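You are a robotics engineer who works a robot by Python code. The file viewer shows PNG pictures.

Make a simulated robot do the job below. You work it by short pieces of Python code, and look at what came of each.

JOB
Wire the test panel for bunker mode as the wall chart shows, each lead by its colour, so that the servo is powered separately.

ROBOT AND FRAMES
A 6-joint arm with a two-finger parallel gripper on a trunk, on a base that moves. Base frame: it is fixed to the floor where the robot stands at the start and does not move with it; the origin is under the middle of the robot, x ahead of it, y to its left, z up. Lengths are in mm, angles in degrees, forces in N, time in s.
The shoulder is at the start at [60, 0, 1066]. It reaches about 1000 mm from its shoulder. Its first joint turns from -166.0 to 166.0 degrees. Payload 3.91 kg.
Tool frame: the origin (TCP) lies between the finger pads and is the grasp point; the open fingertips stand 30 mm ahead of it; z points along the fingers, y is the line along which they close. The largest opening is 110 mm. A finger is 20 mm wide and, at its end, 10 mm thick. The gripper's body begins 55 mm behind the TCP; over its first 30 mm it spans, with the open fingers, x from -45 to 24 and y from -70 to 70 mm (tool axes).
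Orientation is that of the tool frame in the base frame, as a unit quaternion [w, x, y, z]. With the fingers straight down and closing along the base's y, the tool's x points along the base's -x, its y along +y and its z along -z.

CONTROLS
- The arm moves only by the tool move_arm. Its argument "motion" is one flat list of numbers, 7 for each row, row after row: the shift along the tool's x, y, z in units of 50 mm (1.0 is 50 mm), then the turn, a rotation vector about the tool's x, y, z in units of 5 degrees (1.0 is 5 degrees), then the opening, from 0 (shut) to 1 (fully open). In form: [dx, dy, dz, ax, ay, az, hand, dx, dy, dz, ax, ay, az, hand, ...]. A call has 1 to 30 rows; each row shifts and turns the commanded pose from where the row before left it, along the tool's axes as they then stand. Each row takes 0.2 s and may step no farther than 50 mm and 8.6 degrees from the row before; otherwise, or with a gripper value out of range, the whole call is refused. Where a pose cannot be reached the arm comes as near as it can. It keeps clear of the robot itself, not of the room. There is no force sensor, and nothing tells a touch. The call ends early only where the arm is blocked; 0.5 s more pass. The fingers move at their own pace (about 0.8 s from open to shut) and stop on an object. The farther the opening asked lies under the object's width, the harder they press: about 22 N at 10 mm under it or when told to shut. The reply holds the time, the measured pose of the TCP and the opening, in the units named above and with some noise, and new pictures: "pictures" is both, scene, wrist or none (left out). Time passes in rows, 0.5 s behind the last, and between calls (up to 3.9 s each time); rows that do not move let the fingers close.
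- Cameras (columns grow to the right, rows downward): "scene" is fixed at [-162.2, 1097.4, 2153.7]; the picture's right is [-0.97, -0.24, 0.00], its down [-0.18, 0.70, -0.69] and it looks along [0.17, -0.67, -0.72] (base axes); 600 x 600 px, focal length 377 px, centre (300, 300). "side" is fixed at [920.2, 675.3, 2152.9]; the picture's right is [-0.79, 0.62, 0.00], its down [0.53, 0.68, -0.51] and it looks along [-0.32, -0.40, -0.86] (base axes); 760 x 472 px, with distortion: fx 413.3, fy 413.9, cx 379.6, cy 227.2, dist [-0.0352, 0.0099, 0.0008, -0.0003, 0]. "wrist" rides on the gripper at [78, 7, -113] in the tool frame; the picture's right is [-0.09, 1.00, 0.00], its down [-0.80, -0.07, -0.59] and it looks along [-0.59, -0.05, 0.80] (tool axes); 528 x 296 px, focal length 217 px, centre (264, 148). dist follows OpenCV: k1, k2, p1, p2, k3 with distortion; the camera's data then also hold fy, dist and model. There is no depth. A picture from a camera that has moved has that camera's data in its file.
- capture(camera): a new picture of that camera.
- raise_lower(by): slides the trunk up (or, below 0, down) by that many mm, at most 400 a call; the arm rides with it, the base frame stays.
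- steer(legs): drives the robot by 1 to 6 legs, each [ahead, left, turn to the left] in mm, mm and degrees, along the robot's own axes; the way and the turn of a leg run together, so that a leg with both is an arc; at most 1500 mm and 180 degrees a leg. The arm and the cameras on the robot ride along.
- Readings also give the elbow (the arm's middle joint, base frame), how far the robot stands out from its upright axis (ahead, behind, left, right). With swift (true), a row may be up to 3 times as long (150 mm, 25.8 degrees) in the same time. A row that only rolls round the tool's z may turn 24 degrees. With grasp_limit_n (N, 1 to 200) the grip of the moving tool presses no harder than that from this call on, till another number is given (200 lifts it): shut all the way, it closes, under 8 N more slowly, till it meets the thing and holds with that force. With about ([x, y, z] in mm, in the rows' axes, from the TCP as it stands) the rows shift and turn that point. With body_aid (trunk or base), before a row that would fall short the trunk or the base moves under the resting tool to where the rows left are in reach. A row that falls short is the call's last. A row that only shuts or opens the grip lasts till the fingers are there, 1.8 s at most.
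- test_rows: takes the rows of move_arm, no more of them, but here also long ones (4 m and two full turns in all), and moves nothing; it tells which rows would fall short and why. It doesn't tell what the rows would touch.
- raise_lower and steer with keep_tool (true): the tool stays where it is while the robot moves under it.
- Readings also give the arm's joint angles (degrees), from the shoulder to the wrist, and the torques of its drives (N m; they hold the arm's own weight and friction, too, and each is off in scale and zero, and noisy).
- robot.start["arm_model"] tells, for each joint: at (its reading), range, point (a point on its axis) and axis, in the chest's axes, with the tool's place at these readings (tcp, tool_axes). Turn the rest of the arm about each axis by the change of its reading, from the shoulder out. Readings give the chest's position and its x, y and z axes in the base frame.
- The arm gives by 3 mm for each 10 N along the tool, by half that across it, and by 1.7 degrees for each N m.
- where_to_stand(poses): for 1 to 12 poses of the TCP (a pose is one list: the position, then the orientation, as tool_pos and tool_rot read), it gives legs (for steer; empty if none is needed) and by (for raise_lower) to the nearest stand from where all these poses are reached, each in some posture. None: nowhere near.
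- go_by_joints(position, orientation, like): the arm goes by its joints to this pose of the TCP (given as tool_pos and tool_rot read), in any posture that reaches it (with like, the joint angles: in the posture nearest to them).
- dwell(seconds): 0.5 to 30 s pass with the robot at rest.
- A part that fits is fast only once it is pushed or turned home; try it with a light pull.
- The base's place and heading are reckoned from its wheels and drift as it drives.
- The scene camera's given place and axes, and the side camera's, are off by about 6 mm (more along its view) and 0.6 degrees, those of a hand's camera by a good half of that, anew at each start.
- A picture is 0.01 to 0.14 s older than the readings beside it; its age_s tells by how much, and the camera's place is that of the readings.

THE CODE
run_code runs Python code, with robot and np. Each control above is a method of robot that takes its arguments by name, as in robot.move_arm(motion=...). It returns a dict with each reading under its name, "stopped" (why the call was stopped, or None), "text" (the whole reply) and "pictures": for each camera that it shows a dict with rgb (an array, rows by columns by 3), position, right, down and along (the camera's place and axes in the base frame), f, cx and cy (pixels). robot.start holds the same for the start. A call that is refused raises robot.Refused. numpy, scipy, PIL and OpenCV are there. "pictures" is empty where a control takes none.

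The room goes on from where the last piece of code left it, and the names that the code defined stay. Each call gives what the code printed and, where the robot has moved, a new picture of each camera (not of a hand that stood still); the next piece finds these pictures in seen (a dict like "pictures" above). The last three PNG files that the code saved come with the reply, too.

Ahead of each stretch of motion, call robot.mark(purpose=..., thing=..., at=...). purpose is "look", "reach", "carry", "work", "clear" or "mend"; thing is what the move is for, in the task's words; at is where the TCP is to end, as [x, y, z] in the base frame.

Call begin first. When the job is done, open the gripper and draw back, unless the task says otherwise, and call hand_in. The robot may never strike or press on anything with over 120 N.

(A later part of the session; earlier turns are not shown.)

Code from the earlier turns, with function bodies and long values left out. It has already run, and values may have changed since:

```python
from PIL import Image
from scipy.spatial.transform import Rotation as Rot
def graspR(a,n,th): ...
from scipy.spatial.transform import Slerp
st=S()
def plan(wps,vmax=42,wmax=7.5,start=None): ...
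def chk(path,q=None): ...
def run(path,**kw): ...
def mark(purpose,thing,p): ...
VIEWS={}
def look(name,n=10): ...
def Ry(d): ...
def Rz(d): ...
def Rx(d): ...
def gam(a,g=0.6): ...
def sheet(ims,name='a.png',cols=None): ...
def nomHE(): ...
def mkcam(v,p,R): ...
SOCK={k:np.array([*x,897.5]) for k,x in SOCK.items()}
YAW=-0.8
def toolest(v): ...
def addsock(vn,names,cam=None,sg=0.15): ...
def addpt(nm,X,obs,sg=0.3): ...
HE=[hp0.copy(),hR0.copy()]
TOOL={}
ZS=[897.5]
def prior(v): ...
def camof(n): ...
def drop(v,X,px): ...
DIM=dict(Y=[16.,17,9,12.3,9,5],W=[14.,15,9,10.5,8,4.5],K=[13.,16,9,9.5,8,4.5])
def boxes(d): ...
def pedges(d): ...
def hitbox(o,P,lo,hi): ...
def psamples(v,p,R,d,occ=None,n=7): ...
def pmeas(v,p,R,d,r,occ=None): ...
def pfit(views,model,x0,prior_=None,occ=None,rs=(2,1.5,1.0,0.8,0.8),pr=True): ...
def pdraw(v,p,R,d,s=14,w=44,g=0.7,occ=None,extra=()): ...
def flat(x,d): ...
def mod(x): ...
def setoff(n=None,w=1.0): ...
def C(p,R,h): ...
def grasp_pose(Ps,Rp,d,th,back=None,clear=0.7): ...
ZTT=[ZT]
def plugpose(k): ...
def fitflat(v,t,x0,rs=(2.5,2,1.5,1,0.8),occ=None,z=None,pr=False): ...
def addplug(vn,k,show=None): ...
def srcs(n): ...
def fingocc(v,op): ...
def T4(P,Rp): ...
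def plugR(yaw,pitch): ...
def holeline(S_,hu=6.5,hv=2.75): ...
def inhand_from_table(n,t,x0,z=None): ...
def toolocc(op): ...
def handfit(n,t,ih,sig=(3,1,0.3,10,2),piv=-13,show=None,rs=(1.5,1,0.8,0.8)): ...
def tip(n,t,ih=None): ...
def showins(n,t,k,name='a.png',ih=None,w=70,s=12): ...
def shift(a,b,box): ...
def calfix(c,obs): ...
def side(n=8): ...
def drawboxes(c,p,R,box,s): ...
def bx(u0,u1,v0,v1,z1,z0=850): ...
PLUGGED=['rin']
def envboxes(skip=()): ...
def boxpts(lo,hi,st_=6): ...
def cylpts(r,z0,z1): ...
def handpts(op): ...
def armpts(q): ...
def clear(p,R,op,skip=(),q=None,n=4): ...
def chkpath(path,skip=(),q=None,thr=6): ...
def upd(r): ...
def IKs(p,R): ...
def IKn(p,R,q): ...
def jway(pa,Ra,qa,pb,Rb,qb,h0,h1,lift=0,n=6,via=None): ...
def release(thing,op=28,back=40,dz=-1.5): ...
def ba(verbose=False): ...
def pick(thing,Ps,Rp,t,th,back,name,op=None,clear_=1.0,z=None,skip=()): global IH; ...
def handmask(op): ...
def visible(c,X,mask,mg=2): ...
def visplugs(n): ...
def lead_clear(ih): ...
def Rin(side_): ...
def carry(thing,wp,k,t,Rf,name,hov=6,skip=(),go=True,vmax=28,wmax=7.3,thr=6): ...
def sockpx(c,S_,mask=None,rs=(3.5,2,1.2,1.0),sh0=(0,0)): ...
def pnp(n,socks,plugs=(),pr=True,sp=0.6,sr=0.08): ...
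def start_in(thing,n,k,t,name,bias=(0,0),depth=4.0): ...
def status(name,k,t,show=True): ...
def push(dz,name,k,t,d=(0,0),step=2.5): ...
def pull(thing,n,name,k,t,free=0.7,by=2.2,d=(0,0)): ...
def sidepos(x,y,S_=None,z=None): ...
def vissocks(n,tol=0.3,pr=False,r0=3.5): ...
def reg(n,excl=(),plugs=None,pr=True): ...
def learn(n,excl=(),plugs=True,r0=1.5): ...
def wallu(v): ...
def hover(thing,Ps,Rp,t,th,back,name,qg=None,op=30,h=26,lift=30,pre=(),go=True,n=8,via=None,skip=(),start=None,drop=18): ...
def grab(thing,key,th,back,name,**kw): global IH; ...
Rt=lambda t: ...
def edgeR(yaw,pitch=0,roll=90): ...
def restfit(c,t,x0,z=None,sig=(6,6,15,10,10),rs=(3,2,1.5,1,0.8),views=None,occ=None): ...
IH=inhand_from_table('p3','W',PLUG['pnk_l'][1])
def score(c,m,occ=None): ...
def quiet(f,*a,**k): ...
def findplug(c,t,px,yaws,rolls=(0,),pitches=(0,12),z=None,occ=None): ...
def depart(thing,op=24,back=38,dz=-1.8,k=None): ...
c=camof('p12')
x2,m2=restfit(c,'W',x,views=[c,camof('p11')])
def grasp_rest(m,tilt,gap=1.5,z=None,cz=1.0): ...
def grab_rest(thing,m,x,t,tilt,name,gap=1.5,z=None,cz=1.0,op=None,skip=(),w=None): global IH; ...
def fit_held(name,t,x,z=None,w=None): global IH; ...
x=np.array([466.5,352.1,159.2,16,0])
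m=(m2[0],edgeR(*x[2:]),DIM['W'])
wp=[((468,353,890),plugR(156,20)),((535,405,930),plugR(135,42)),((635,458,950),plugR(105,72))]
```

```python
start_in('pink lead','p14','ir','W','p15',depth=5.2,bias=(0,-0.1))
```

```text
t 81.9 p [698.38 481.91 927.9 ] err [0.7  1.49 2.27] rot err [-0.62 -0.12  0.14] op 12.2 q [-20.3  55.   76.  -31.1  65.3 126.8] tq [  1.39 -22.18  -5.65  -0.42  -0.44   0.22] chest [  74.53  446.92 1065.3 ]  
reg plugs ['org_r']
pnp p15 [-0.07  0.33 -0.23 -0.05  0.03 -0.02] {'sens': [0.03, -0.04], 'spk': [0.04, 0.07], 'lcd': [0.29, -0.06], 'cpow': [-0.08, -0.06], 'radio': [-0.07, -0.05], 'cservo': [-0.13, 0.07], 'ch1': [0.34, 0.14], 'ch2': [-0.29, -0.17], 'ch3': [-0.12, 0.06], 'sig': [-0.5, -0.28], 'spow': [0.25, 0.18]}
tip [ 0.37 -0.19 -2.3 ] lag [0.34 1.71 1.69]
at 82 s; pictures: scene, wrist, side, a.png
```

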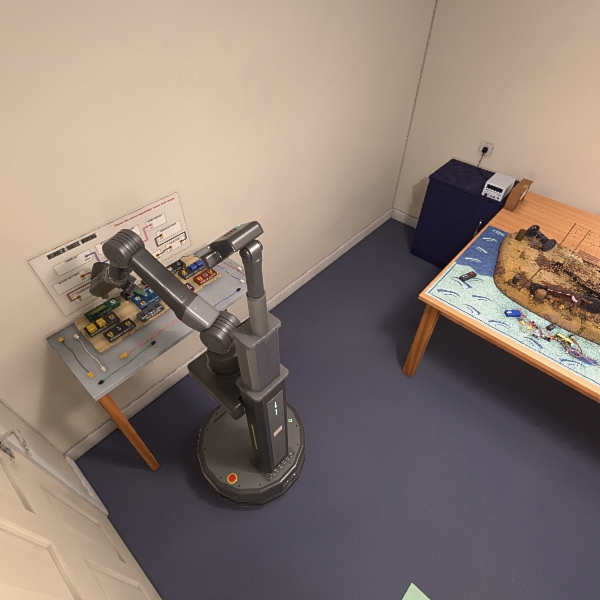

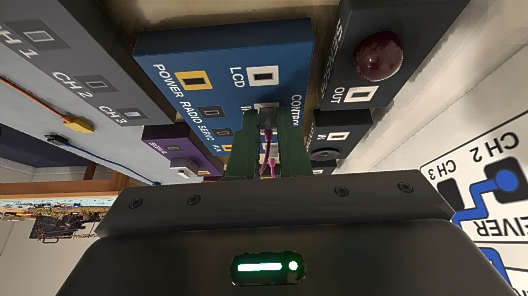

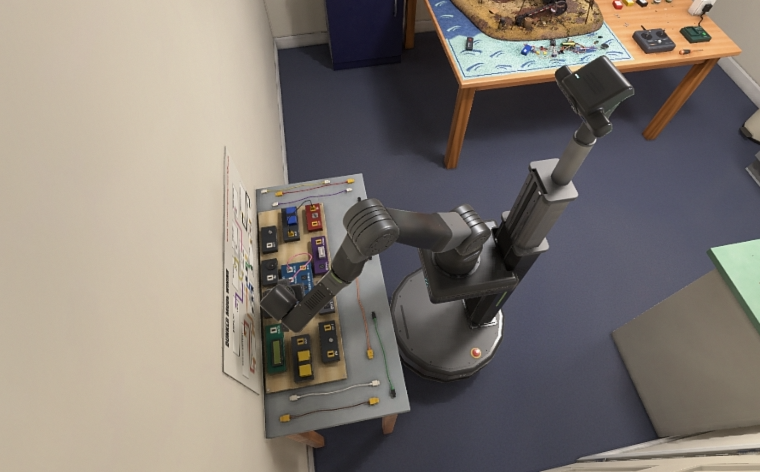

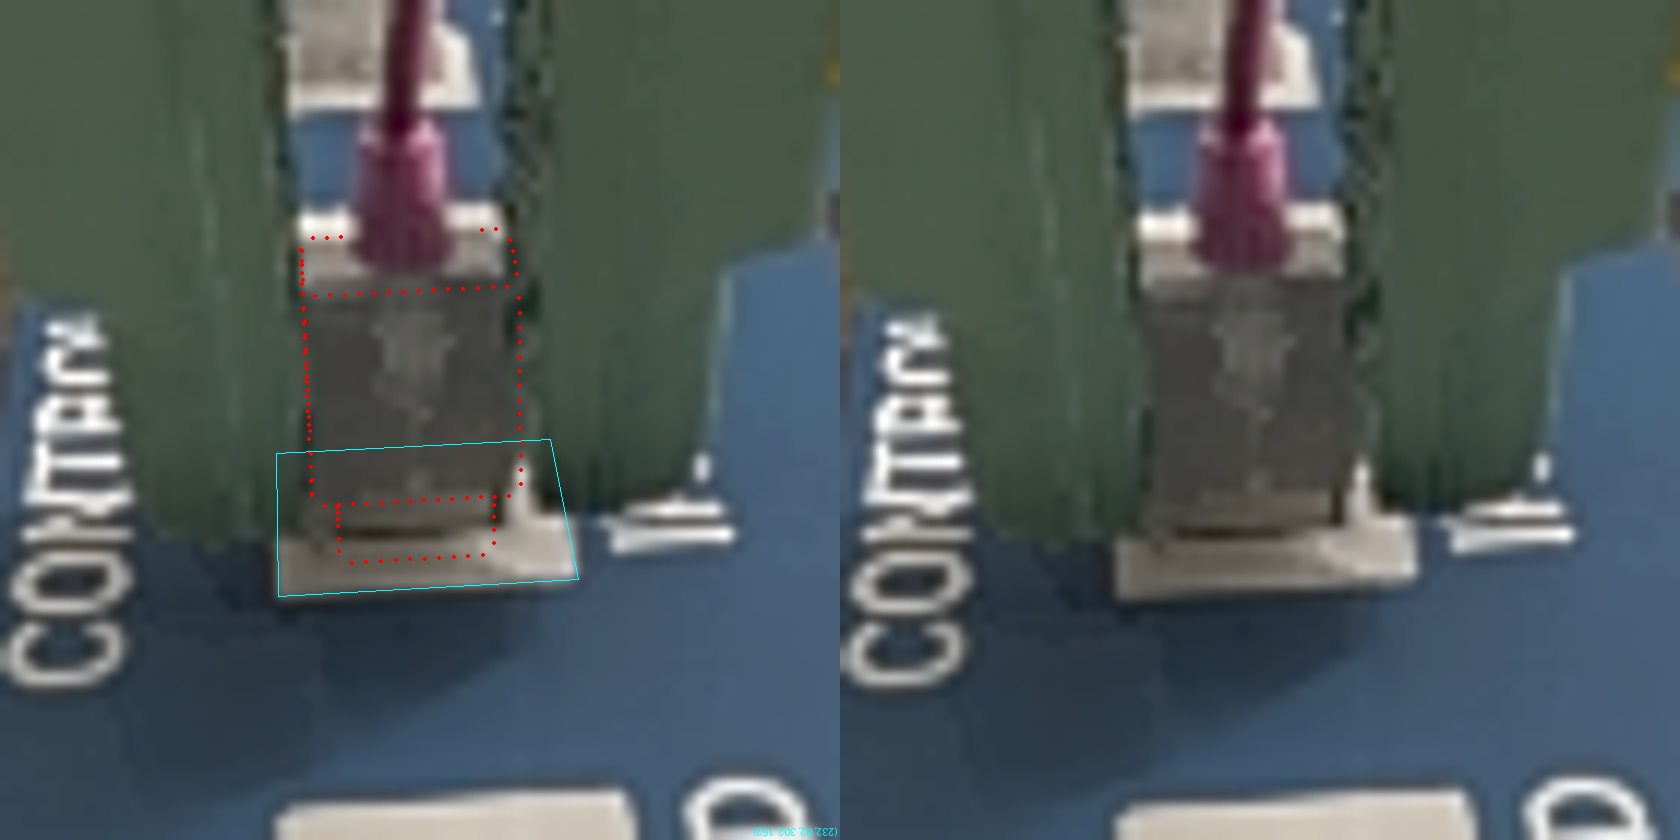

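```python
push(-3.3,'p16','ir','W',d=(-0.2,0.2),step=4);print(shift('p15','p16',(225,55,310,92)))
```

```text
t 82.3 p [698.47 481.73 927.9 ] err [ 1.    1.12 -1.03] rot err [-0.34  0.13  0.17] op 12.2 q [-20.2  54.9  75.9 -30.8  65.4 126.5] tq [  0.94 -26.62  -6.75  -1.17   0.01   0.16] chest [  74.93  447.02 1065.1 ]  
reg plugs ['org_r']
pnp p16 [-0.31  0.44 -0.57 -0.09  0.03 -0.1 ] {'sens': [0.0, -0.08], 'spk': [0.07, 0.19], 'lcd': [0.29, -0.07], 'cpow': [-0.07, -0.1], 'radio': [-0.11, -0.04], 'cservo': [-0.18, 0.08], 'ch1': [0.48, 0.06], 'ch2': [-0.26, -0.2], 'ch3': [-0.03, 0.1], 'sig': [-0.38, -0.11]}
tip [ 0.43 -0.17 -2.52] lag [ 0.73  1.38 -1.77]
(array([-0.12,  0.12]), 1.0)
at 82 s; pictures: scene, wrist, side, a.png
```

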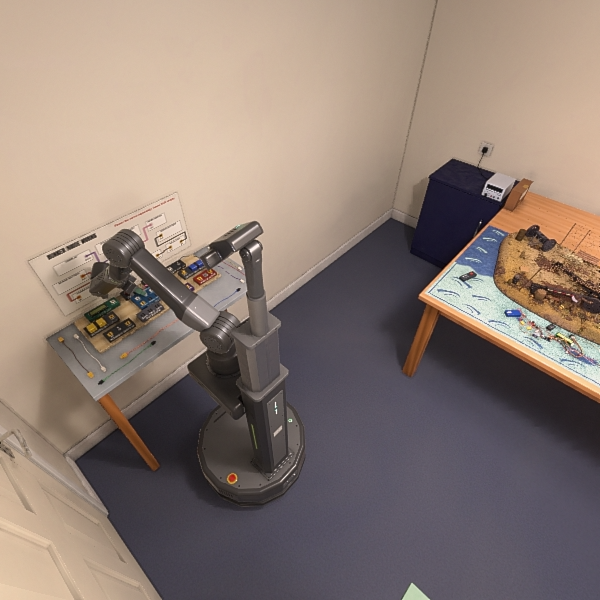

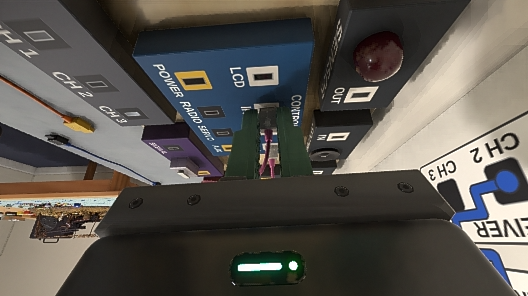

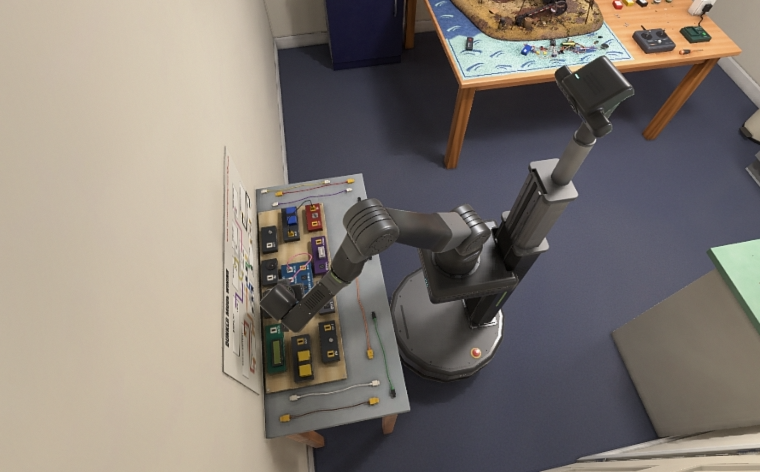

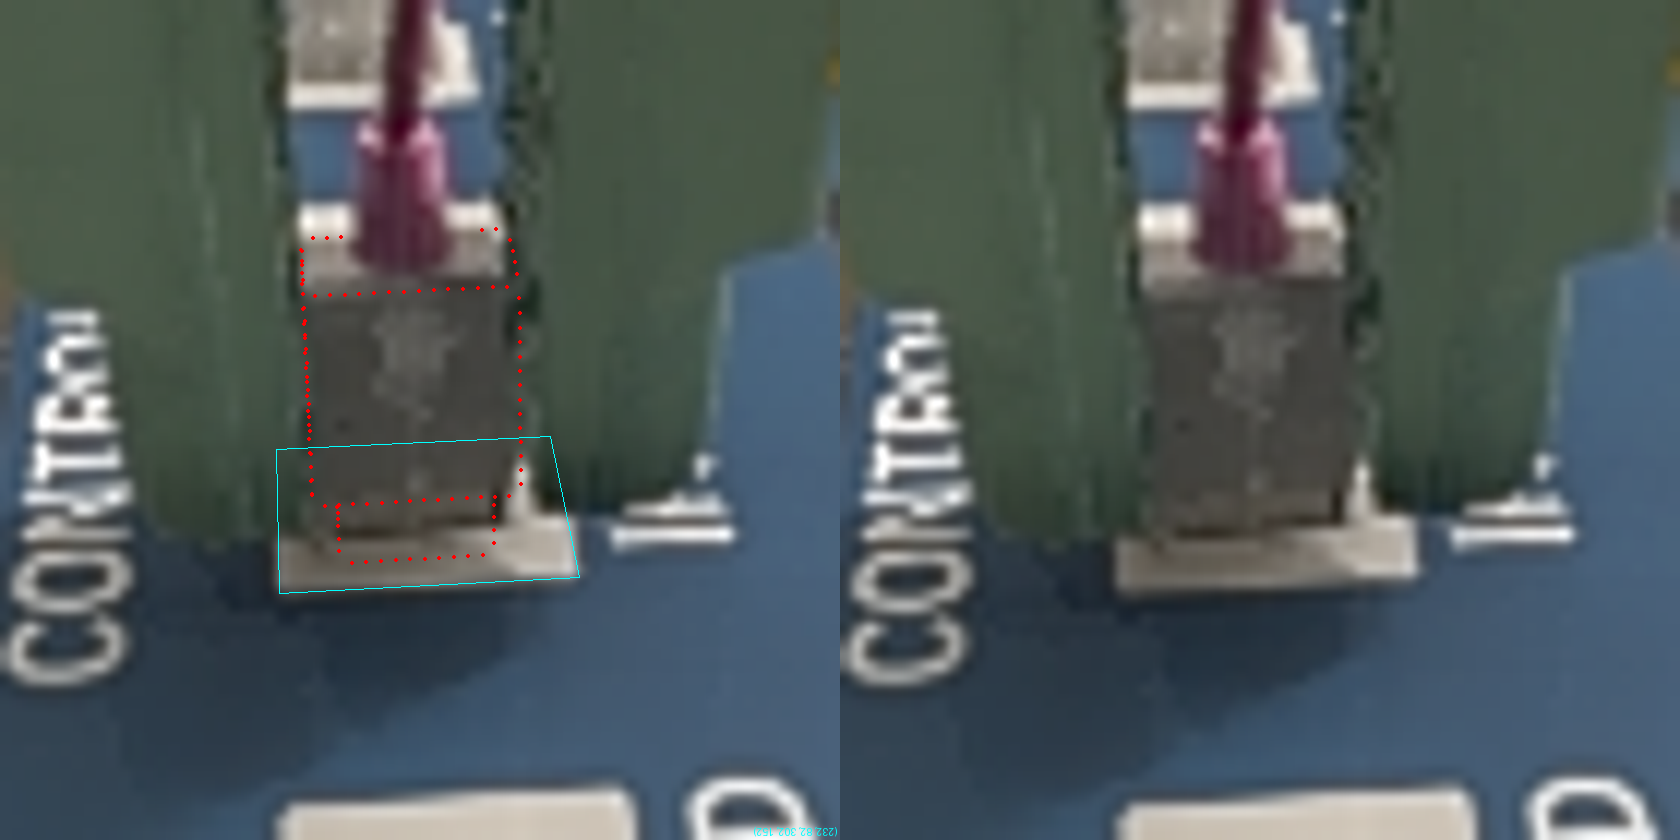

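```python
RQ=plugR(180+YAW,90)  # pointing down, 'n' toward the robot
def thick_pose(Psh,th=65,gap=1.8,n0=-10.5):
    a,n=RQ[:,0],RQ[:,2];R=graspR(a,n,th);Cn=Psh-(gap+20*np.cos(np.radians(th)))*a+n0*n
    return Cn-R@np.array([-10,0,30]),R
def swing(thing,k,depth,name,op=32,back=10,mid=14,go=True):
    Psh=SOCK[k]+[0,0,DIM['W'][4]-depth];pg,Rg=thick_pose(Psh);ce=C(pg-back*Rg[:,2],Rg,24)
    pre=[(st.p+[0,0,-0.6],st.R,0.0),(st.p+[0,0,-0.6],st.R,op/110)];G=Psh+[0,0,8]
    l0=st.R.T@(st.p-G);l1=ce[1].T@(ce[0]-G);sl=Slerp([0,1],Rot.from_matrix([st.R,ce[1]]));w=[]
    for t in(.2,.4,.6,.8,1):
        R=sl(t).as_matrix();w.append((G+R@(l0+(l1-l0)*t-np.array([0,0,mid*4*t*(1-t)])),R,(op if t<.7 else 24 if t==1 else (op+24)/2)/110))
    path=pre+plan(w,start=pre[-1],wmax=7.4);chkpath(path,thr=3)
    if go:
        mark('reach',thing,pg);run(path[:2]);look(name+'o',8);run(path[2:]);look(name,16);reg(name);c=camof(name);Rp=Rin(1)
        sheet([pdraw(c,Psh,Rp,DIM['W'],s=10,w=70),Image.fromarray(gam(VIEWS[name+'o']['rgb'],.7)).crop((233,85,303,155)).resize((700,700),Image.BICUBIC)])
    return Psh
st.dp=np.array([0.6,1.6,-0.5]);st.dr=np.radians([-0.25,-0.1,0.1])
Psh=swing('pink lead','ir',2.45,'p17')
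```

```text
rows 15 qmin [-21.  42.  76. -45.  16.  25.] qmax [-11.  55. 101. -16.  65. 126.] end [-11.  42.  98. -16.  16.  25.] maxstep 18.0 OK
t 83.0 p [698.17 482.93 928.9 ] err [0.7  2.32 0.57] rot err [-0.33 -0.13  0.17] op 32.0 q [-20.2  54.7  76.3 -30.7  65.  126.6] tq [  1.05 -25.86  -6.85  -1.08   0.45   0.19] chest [  74.77  446.48 1065.1 ]  
t 86.6 p [679.95 464.34 937.7 ] err [-0.44  1.4   0.38] rot err [-0.17 -0.34  0.35] op 23.9 q [-11.2  41.7  98.6 -17.   15.4  26.2] tq [  0.42 -20.56  -5.28  -0.8   -0.51   0.2 ] chest [  73.2   446.67 1067.6 ]  
pnp p17 [-0.98 -0.78 -0.5   0.06 -0.02 -0.03] {'disp': [-1.32, 0.24], 'sens': [-0.34, -0.12], 'mode': [-0.03, 0.19], 'lcd': [-0.21, 0.03], 'sound': [0.1, -0.02], 'cpow': [-0.11, -0.06], 'radio': [-0.04, -0.12], 'cservo': [0.08, -0.08], 'aux': [0.27, -0.02], 'bb': [0.4, 0.05]}
at 87 s; pictures: scene, wrist, side, a.png
```

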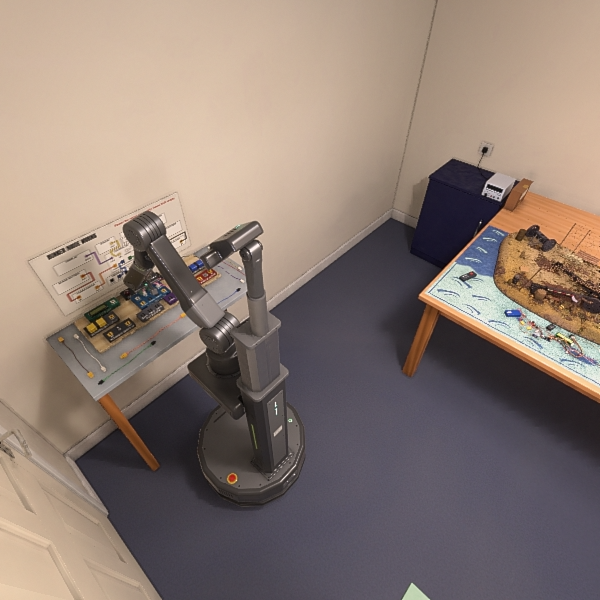

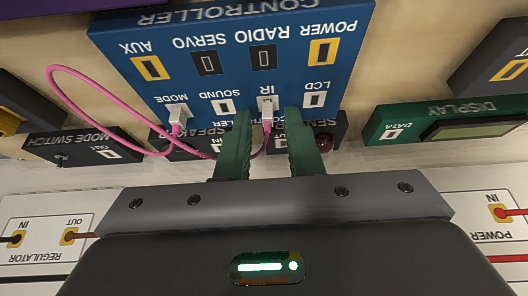

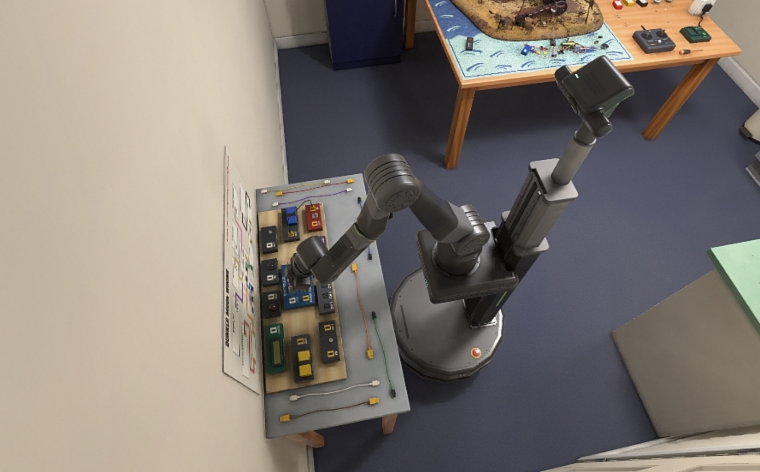

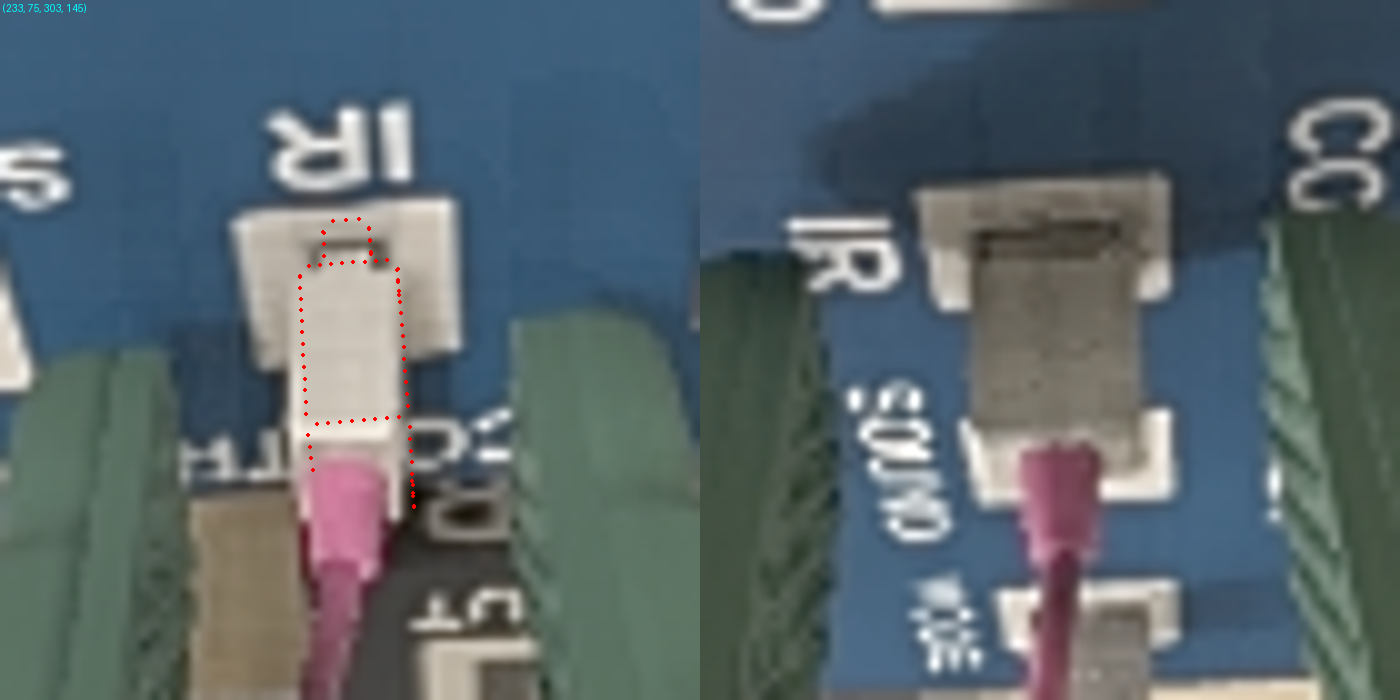

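```python
learn('p17',r0=2.5,plugs=False);reg('p17o');ba()
def standfit(views,k,depth,occs=None,sig=(0.3,0.3,0.6,3,3,1.5)):
    d=DIM['W']
    def mod(x):
        R=Ry(x[4])@Rx(x[3])@Rz(x[5])@Rin(1);t_=SOCK[k]+[x[0],x[1],-depth+x[2]];return [(t_-R[:,0]*d[4],R,d)]*len(views)
    sur=lambda X:X[:,2]<ZS[0]+0.8
    x=pfit(views,mod,np.zeros(6),lambda x:x/np.array(sig),sur,(2,1.5,1,0.8));return x,mod(x)[0]
x,m=standfit([camof('p17'),camof('p17o')],'ir',2.45);sheet([pdraw(camof('p17'),*m),pdraw(camof('p17o'),*m)]);print(m[0]-SOCK['ir'])
```

```text
learn disp [-0.26  1.19]; learn sens [0.31 0.39]; learn mode [-0.39  0.38]; learn lcd [0.01 0.16]; learn sound [ 0.02 -0.09]; learn cpow [0.06 0.08]; learn radio [0.1  0.01]; learn cservo [ 0.05 -0.08]; learn aux [-0.03 -0.18]; learn bb [-0.09 -0.33];reg plugs ['org_r']
pnp p17o [-0.73 -0.01 -0.54 -0.01 -0.   -0.06] {'sens': [-0.06, -0.04], 'spk': [-0.07, 0.04], 'lcd': [0.31, 0.02], 'cpow': [-0.04, -0.02], 'radio': [-0.11, -0.05], 'ch1': [0.18, 0.09], 'ch2': [-0.23, -0.13], 'ch3': [-0.13, 0.02], 'sig': [-0.05, 0.01]}
HE [ 0.17 -2.7  -0.49 -0.07  0.07 -0.08] +- [0.11 0.12 0.25 0.03 0.04 0.04] pad [ 9.72 28.11] zs,zt [891.32 859.67] [0.25 0.26] rms 0.43
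{'Y': array([15.72, 17.15,  7.63, 12.14,  8.63,  3.91]), 'W': array([13.16, 15.02,  7.57, 10.  ,  5.71,  3.66]), 'K': array([11.78, 16.09,  7.71,  8.97,  5.97,  3.34])}
big []
fit [ 0.7   0.04  0.25  3.25 -1.12 -0.39] +- [0.12 0.11 0.08 0.45 0.44 0.48] n [70, 82] rms 0.9
[ 0.59 -0.28  3.5 ]
at 87 s; pictures: a.png
```

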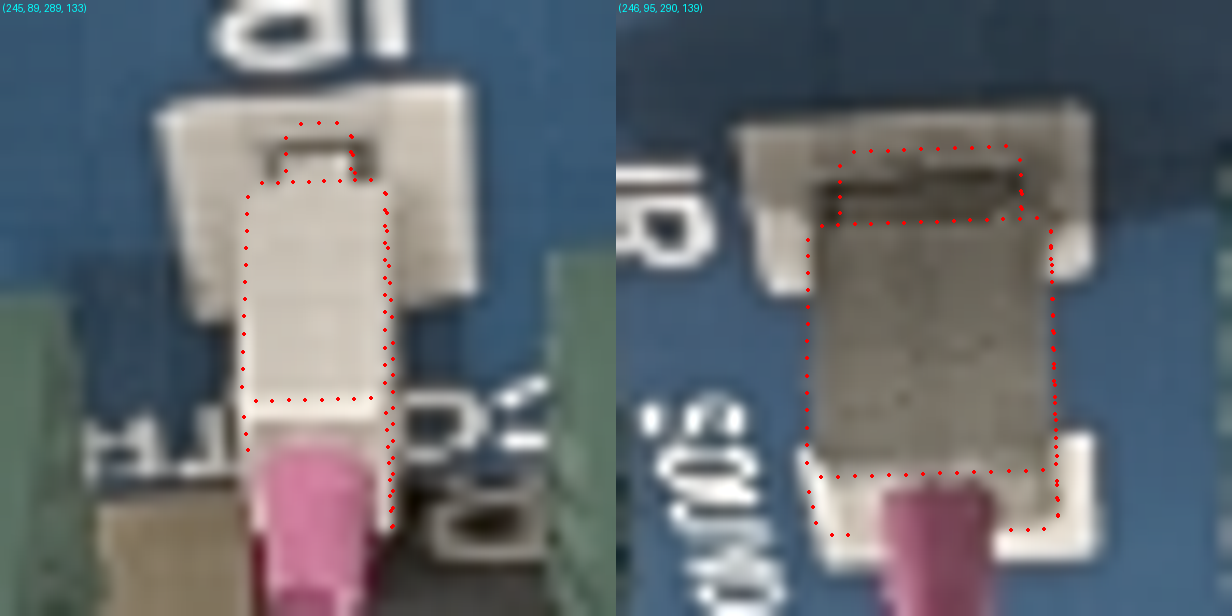

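```python
def regrip(thing,m,nprev,name):
    global IH
    setoff(nprev);Psh=m[0].copy();Psh[1]=(m[0]-m[1][:,0]*5)[1];pg,Rg=thick_pose(Psh,gap=2.0);c=C(pg,Rg,15)
    mid=((st.p+c[0])/2+[0,0,0.5],c[1],19/110);print(clear(pg,Rg,15))
    mark('reach',thing,pg);run([mid,c,c,(c[0],c[1],0.0)]);look(name,16);p,R=reg(name);print('true-target',p-pg)
    # the pads square the plug to the closing axis; the rest stays as it stood
    Rl=R.T@m[1];n=np.array([0,np.sign(Rl[1,2]),0]);a=Rl[:,0]*[1,0,1];a/=np.linalg.norm(a);Rl=np.stack([a,np.cross(n,a),n],1);pl=R.T@(m[0]-p);print('before centring',pl);pl[1]=0
    IH=[pl,Rl];print(pl,'finger over shoulder',lead_clear(IH));showins(name,'W',m[3])
_tocc=toolocc
def thickfit(n,ih,show=None):
    c=mkcam(VIEWS[n],*HE);d=DIM['W']
    def mod(x):
        R=ih[1]@Rz(x[3])@Ry(x[4]);g=ih[0]+ih[1]@np.array([-8+x[0],x[1],x[2]]);return [(g-R@np.array([-8,0,0]),R,d)]
    x=pfit([c],mod,np.zeros(5),lambda x:x/np.array([2,0.3,0.5,3,1.5]),toolocc(d[2]),(1.5,1,0.8,0.8))
    if show is not None:show.append(pdraw(c,*mod(x)[0],s=12,w=50,occ=toolocc(d[2])))
    return list(mod(x)[0][:2])
regrip('pink lead',list(m)+['ir'],'p17','p18')
```

```text
offset [-0.95  0.8  -0.7 ] [-0.1  -0.33  0.26]
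[(6.3, 'fing', 'ctl'), (27.8, 'fing', 'board'), (33.5, 'fing', 'sens'), (36.8, 'fing', 'spk')]
t 88.0 p [687.1  464.96 928.5 ] err [ 0.2   1.69 -0.43] rot err [-0.38  0.03 -0.14] op 7.2 q [-11.2  43.3  97.3 -18.1  15.9  27.7] tq [  1.3  -21.55  -6.79  -0.81  -0.56   0.23] chest [  73.15  446.76 1067.6 ]  
pnp p18 [-1.18 -0.71  0.5  -0.   -0.02  0.  ] {'disp': [0.06, 0.07], 'spk': [-0.24, -0.0], 'mode': [0.05, 0.09], 'lcd': [0.0, 0.07], 'sound': [0.04, 0.01], 'cpow': [0.02, -0.05], 'radio': [-0.01, -0.04], 'cservo': [-0.07, -0.06], 'aux': [0.02, 0.01]}
true-target [0.29 0.54 0.33]
before centring [ 4.13 -0.06 35.24]
[ 4.13  0.   35.24] finger over shoulder 2.4533482533080546
at 88 s; pictures: scene, wrist, side, a.png
```

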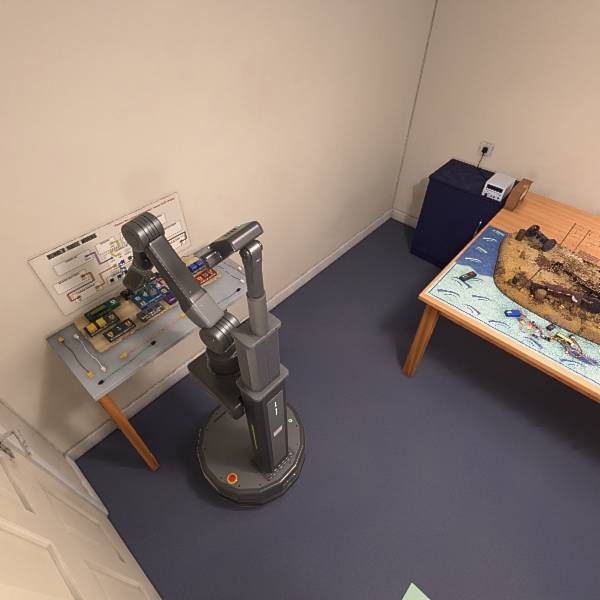

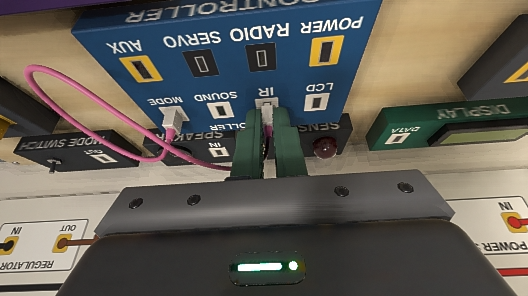

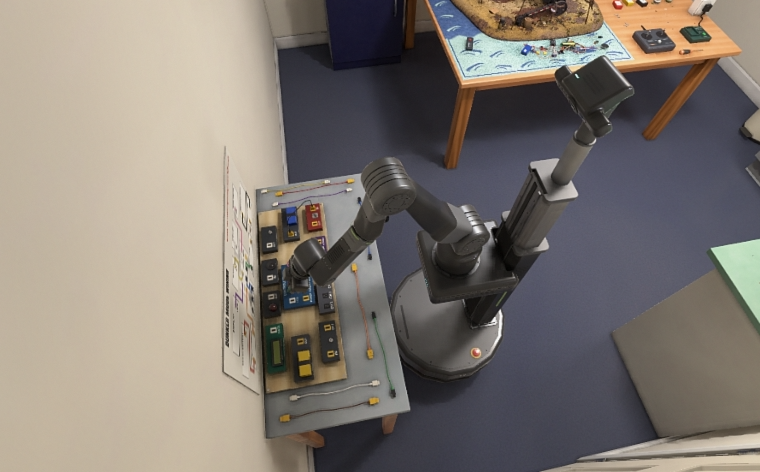

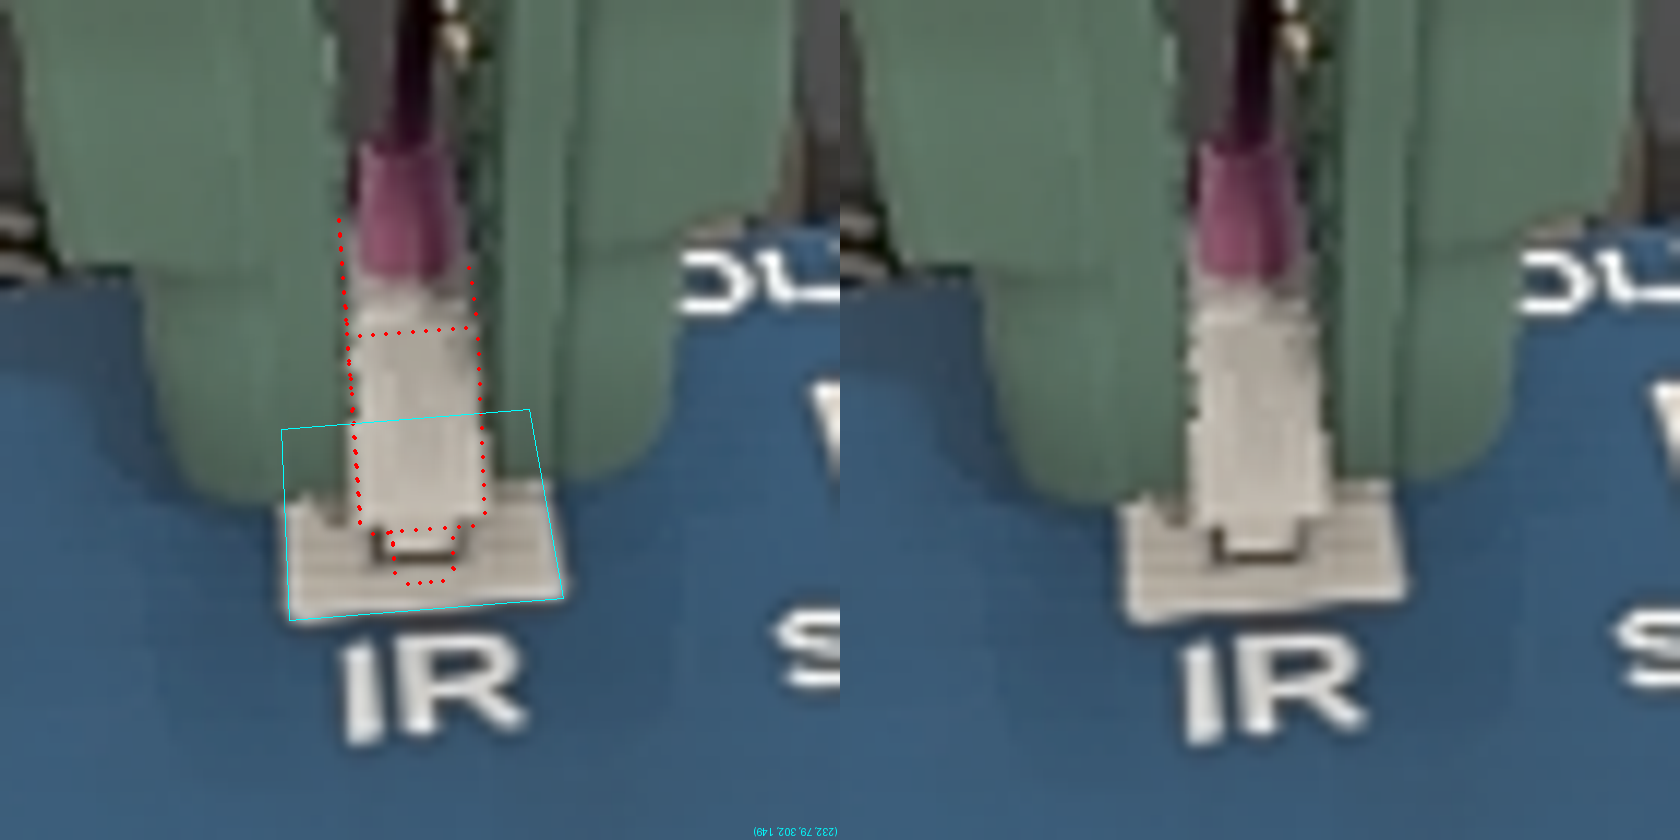

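```python
mark('carry','pink lead',st.p+[0,0,12]);p0=st.p.copy()
run([(p0+[0,0,z],st.R,0) for z in(2.5,5,8,12)]);status('p19','ir','W');print(shift('p18','p19',(262,112,273,135)))
```

```text
t 89.1 p [688.41 464.41 941.5 ] err [1.51 1.14 0.57] rot err [-0.38  0.03 -0.14] op 7.2 q [-11.3  41.9  96.9 -16.5  17.6  26. ] tq [  1.42 -20.86  -6.02  -0.73  -0.39   0.26] chest [  73.2   446.67 1067.6 ]  
pnp p19 [-1.63 -0.14 -0.56  0.06 -0.04  0.02] {'disp': [0.07, 0.13], 'spk': [-0.23, 0.06], 'mode': [0.15, 0.12], 'lcd': [-0.05, 0.08], 'ir': [0.02, -0.21], 'sound': [0.03, -0.02], 'cpow': [-0.09, -0.07], 'radio': [-0.04, -0.07], 'cservo': [-0.02, -0.09], 'aux': [0.09, -0.01], 'bb': [0.04, 0.09]}
tip [ 0.84 -0.76  9.53] lag [-0.52  0.84 -0.63]
(array([ 0.  , -0.12]), 0.98)
at 89 s; pictures: scene, wrist, side, a.png
```

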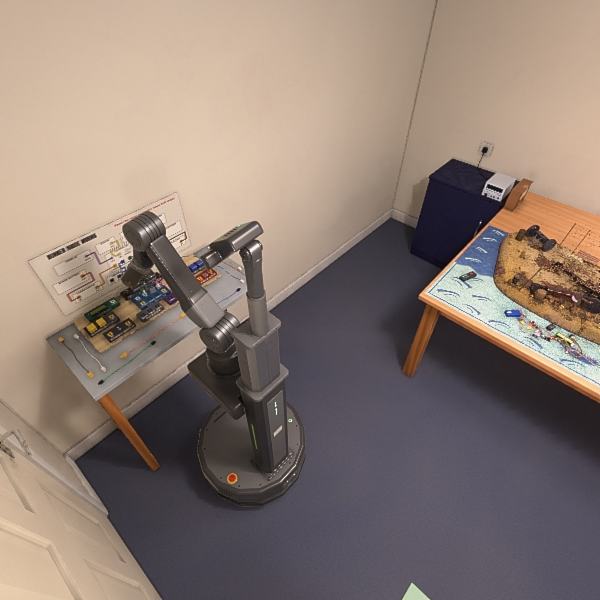

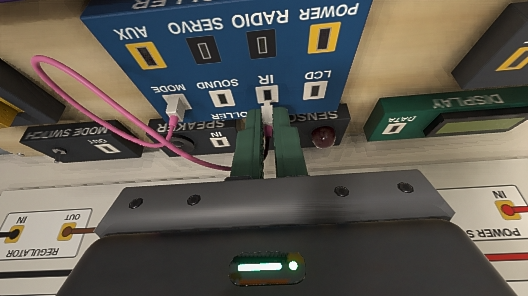

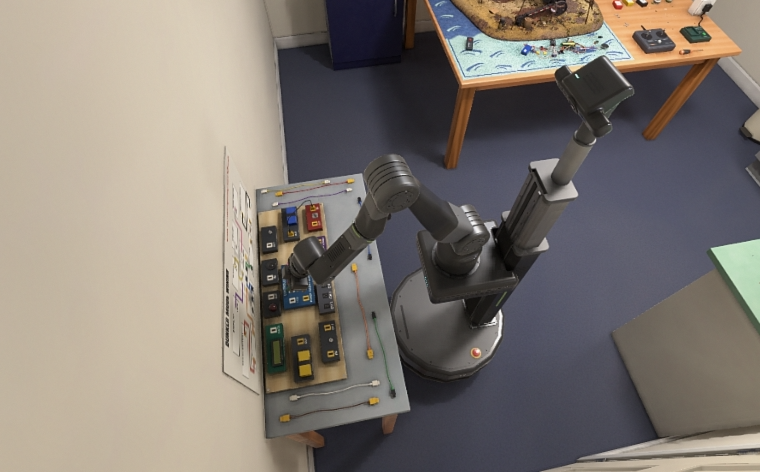

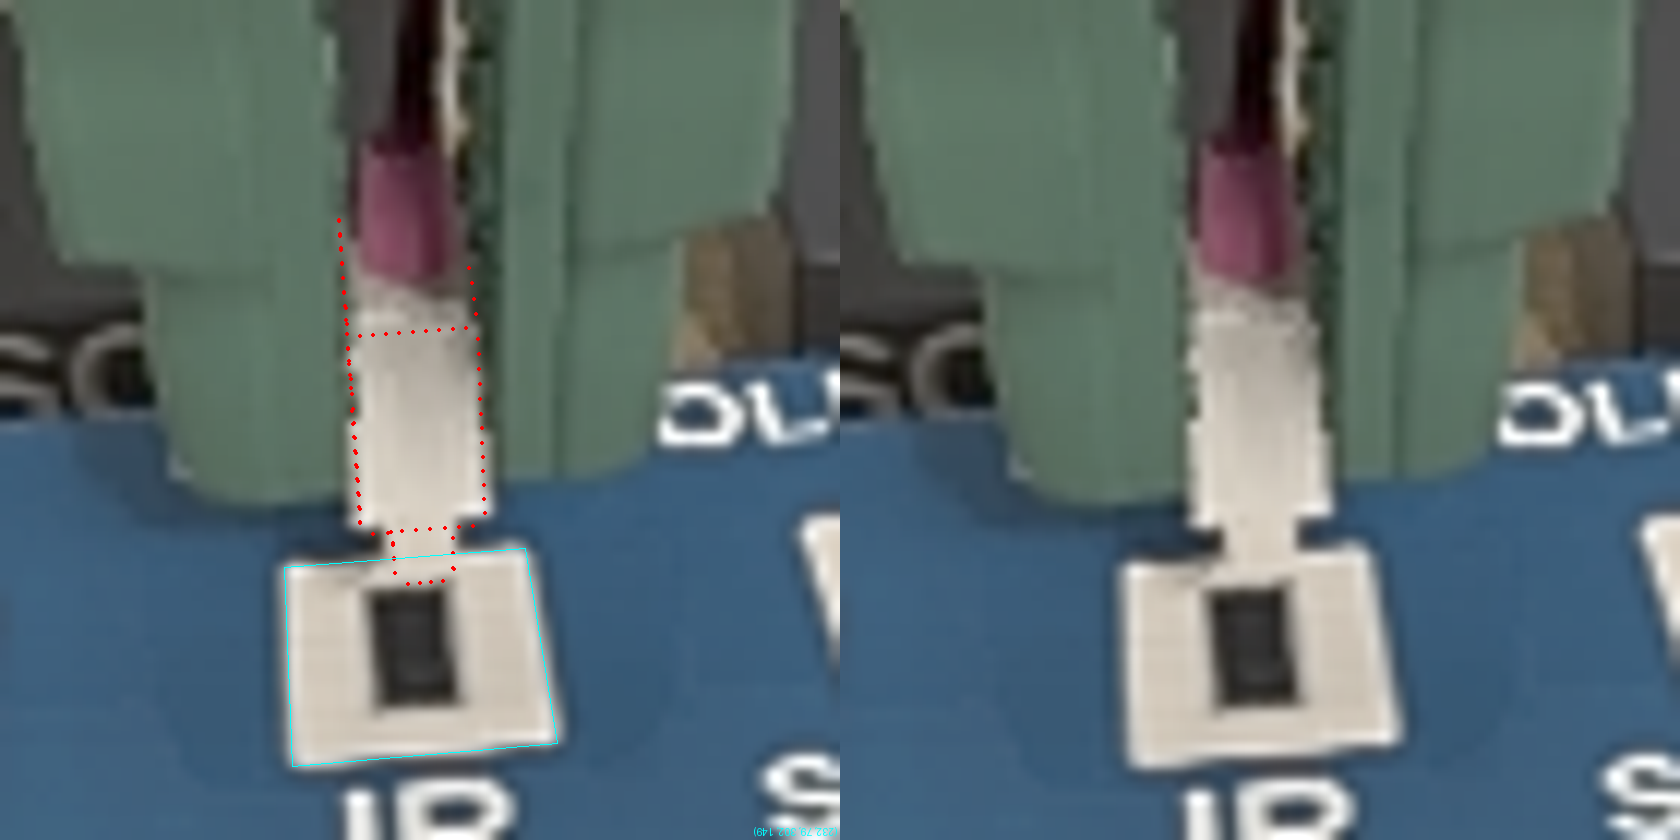

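```python
st.dp=np.array([-0.2,1.0,-0.2]);st.dr=np.radians([-0.25,-0.1,0.1])
wp=[((722,445,935),Rin(1)),((748,385,945),Rin(1)),((757,315,935),Rin(1))]
path=carry('pink lead',wp,'mode','W',Rin(1),'p20',hov=7,vmax=24)
```

```text
rows 12 qmin [-10.  41.  76. -11.  21. -15.] qmax [ 9. 50. 94.  8. 33. 20.] end [  9.  50.  76.   8.  31. -15.] maxstep 6.0 OK
every row is in reach
t 92.5 p [747.71 284.66 939.5 ] err [-0.25  1.3   1.32] rot err [-0.19 -0.27  0.43] op 7.1 q [  9.   49.1  76.6   7.3  31.  -14.9] tq [  1.01 -25.5   -6.86  -0.93  -0.48   0.3 ] chest [  74.26  447.01 1066.  ]  
reg plugs ['pur_f']
pnp p20 [-0.62 -0.19 -0.57 -0.01  0.01 -0.09] {'sens': [-0.09, 0.04], 'spk': [0.07, -0.01], 'mode': [0.05, -0.11]}
tip [-0.25  0.32  7.23]
p20 cam [ 0.96  0.32 -0.18  0.05  0.04  0.01] read [ 0.27  0.07  1.32 -0.03 -0.07  0.16] 
    fk [ 0.23  0.55  2.81 -0.16 -0.09  0.04] cmd [ 0.52 -1.23 -0.01  0.16  0.21 -0.27]
at 93 s; pictures: scene, wrist, side, a.png
```

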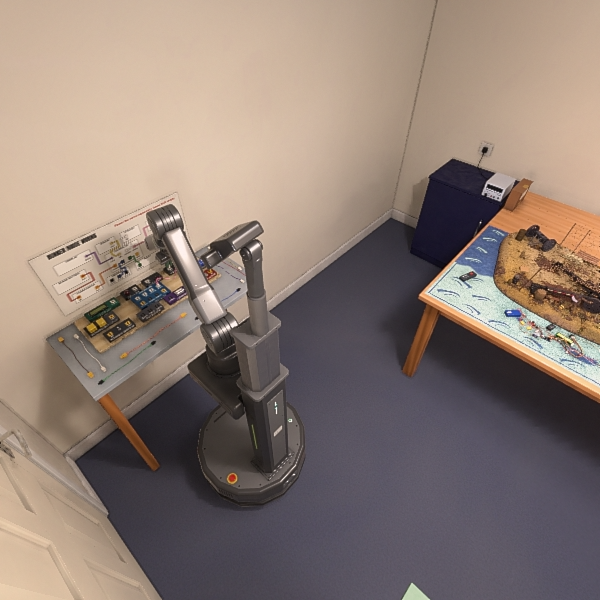

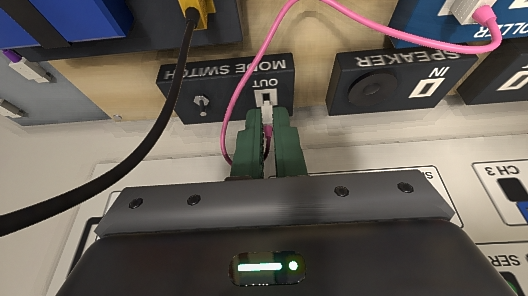

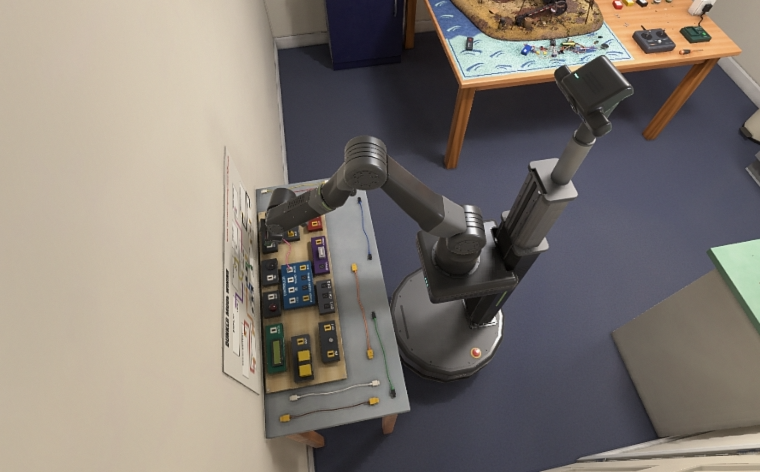

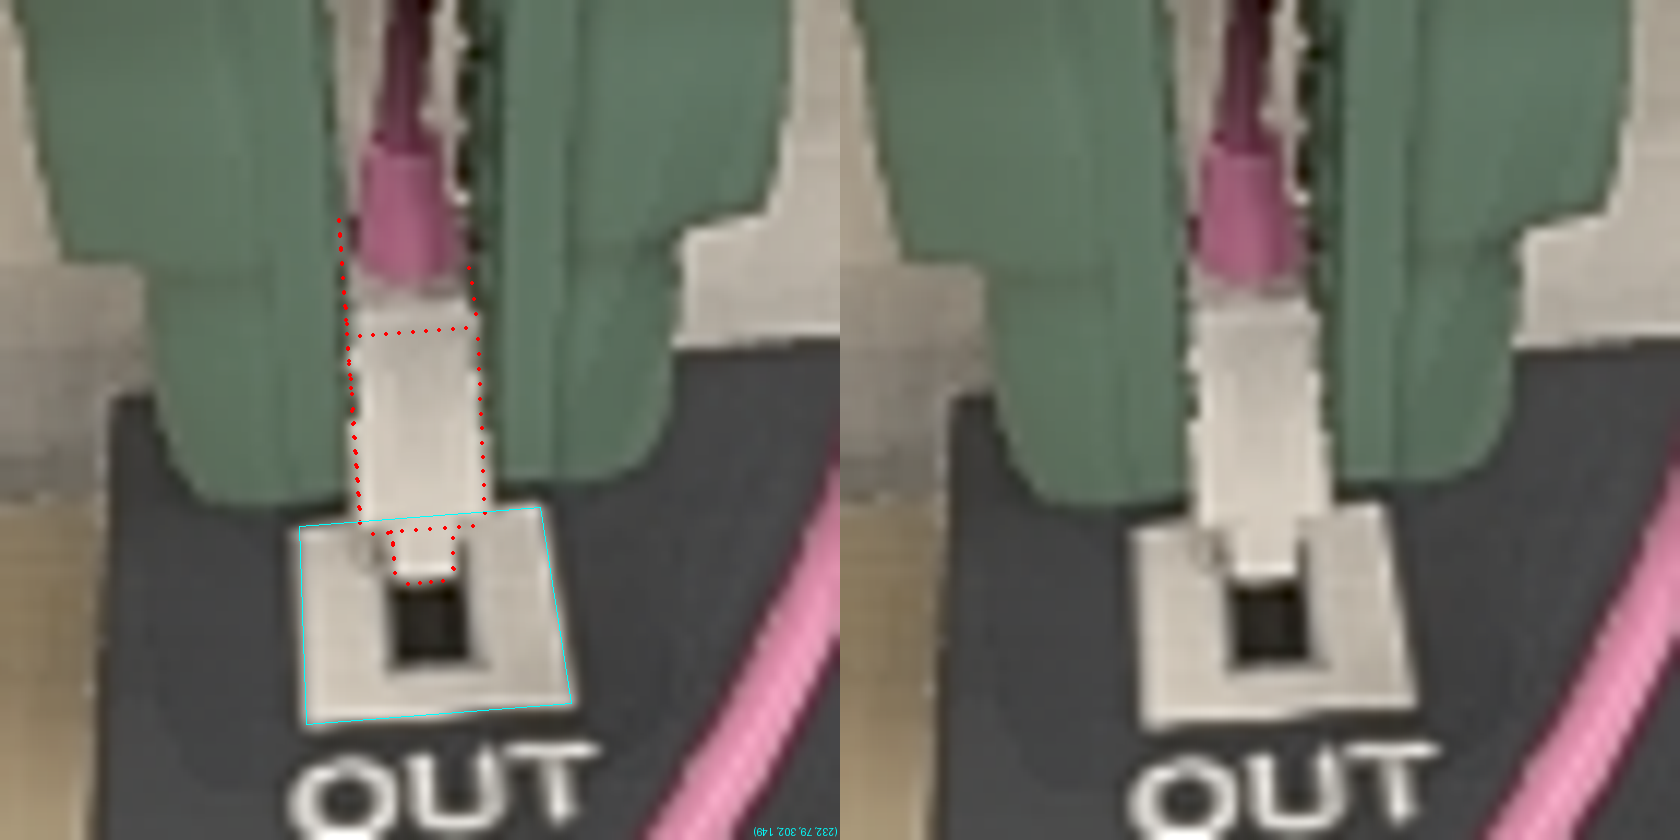

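```python
def seat(thing,n,k,t,bias=(0,0),over=None,lat=None):
    """start the tongue, then press home if it has entered"""
    L=DIM[t][4];p,R=TOOL[n];free=(p-st.p)[2];h0=(p-st.p)[:2]
    e=start_in(thing,n,k,t,n+'a',bias,depth=3.8)
    if e[2]>-1.3:print('NOT IN');return False
    p,R=TOOL[n+'a'];lag=(p-st.p)[2]-free;over=over or (6.3 if t=='Y' else 5.5)
    zt=st.R[:2,2]/np.linalg.norm(st.R[:2,2]);d=0.5*zt if lat is None else lat
    e=push(L+e[2]+over-lag,n+'b',k,t,d=d);print('plug in hand',shift(n+'a',n+'b',(261,124,276,142)))
    if e[2]>-L+0.35:print('NOT HOME');return False
    e=pull(thing,n+'b',n+'c',k,t,free=free,by=2.0,d=-np.array(d))
    if e[2]<-L+0.45:PLUGGED.append(k);print('HOME');return True
    print('LOOSE?');return False
seat('pink lead','p20','mode','W',bias=(0.3,0))
```

```text
t 93.8 p [748.72 283.39 931.2 ] err [0.22 0.34 4.05] rot err [-0.38 -0.34  0.25] op 7.1 q [  9.   50.   76.6   7.6  30.  -15.2] tq [  0.49 -22.    -5.2   -0.54  -0.18   0.21] chest [  73.82  447.   1066.1 ]  
pnp p20a [-0.35 -0.03 -0.49 -0.02  0.01  0.01] {'spk': [-0.01, -0.07]}
tip [ 1.13  0.64 -1.24] lag [0.23 1.95 2.55]
NOT IN
at 94 s; pictures: scene, wrist, side, a.png
```

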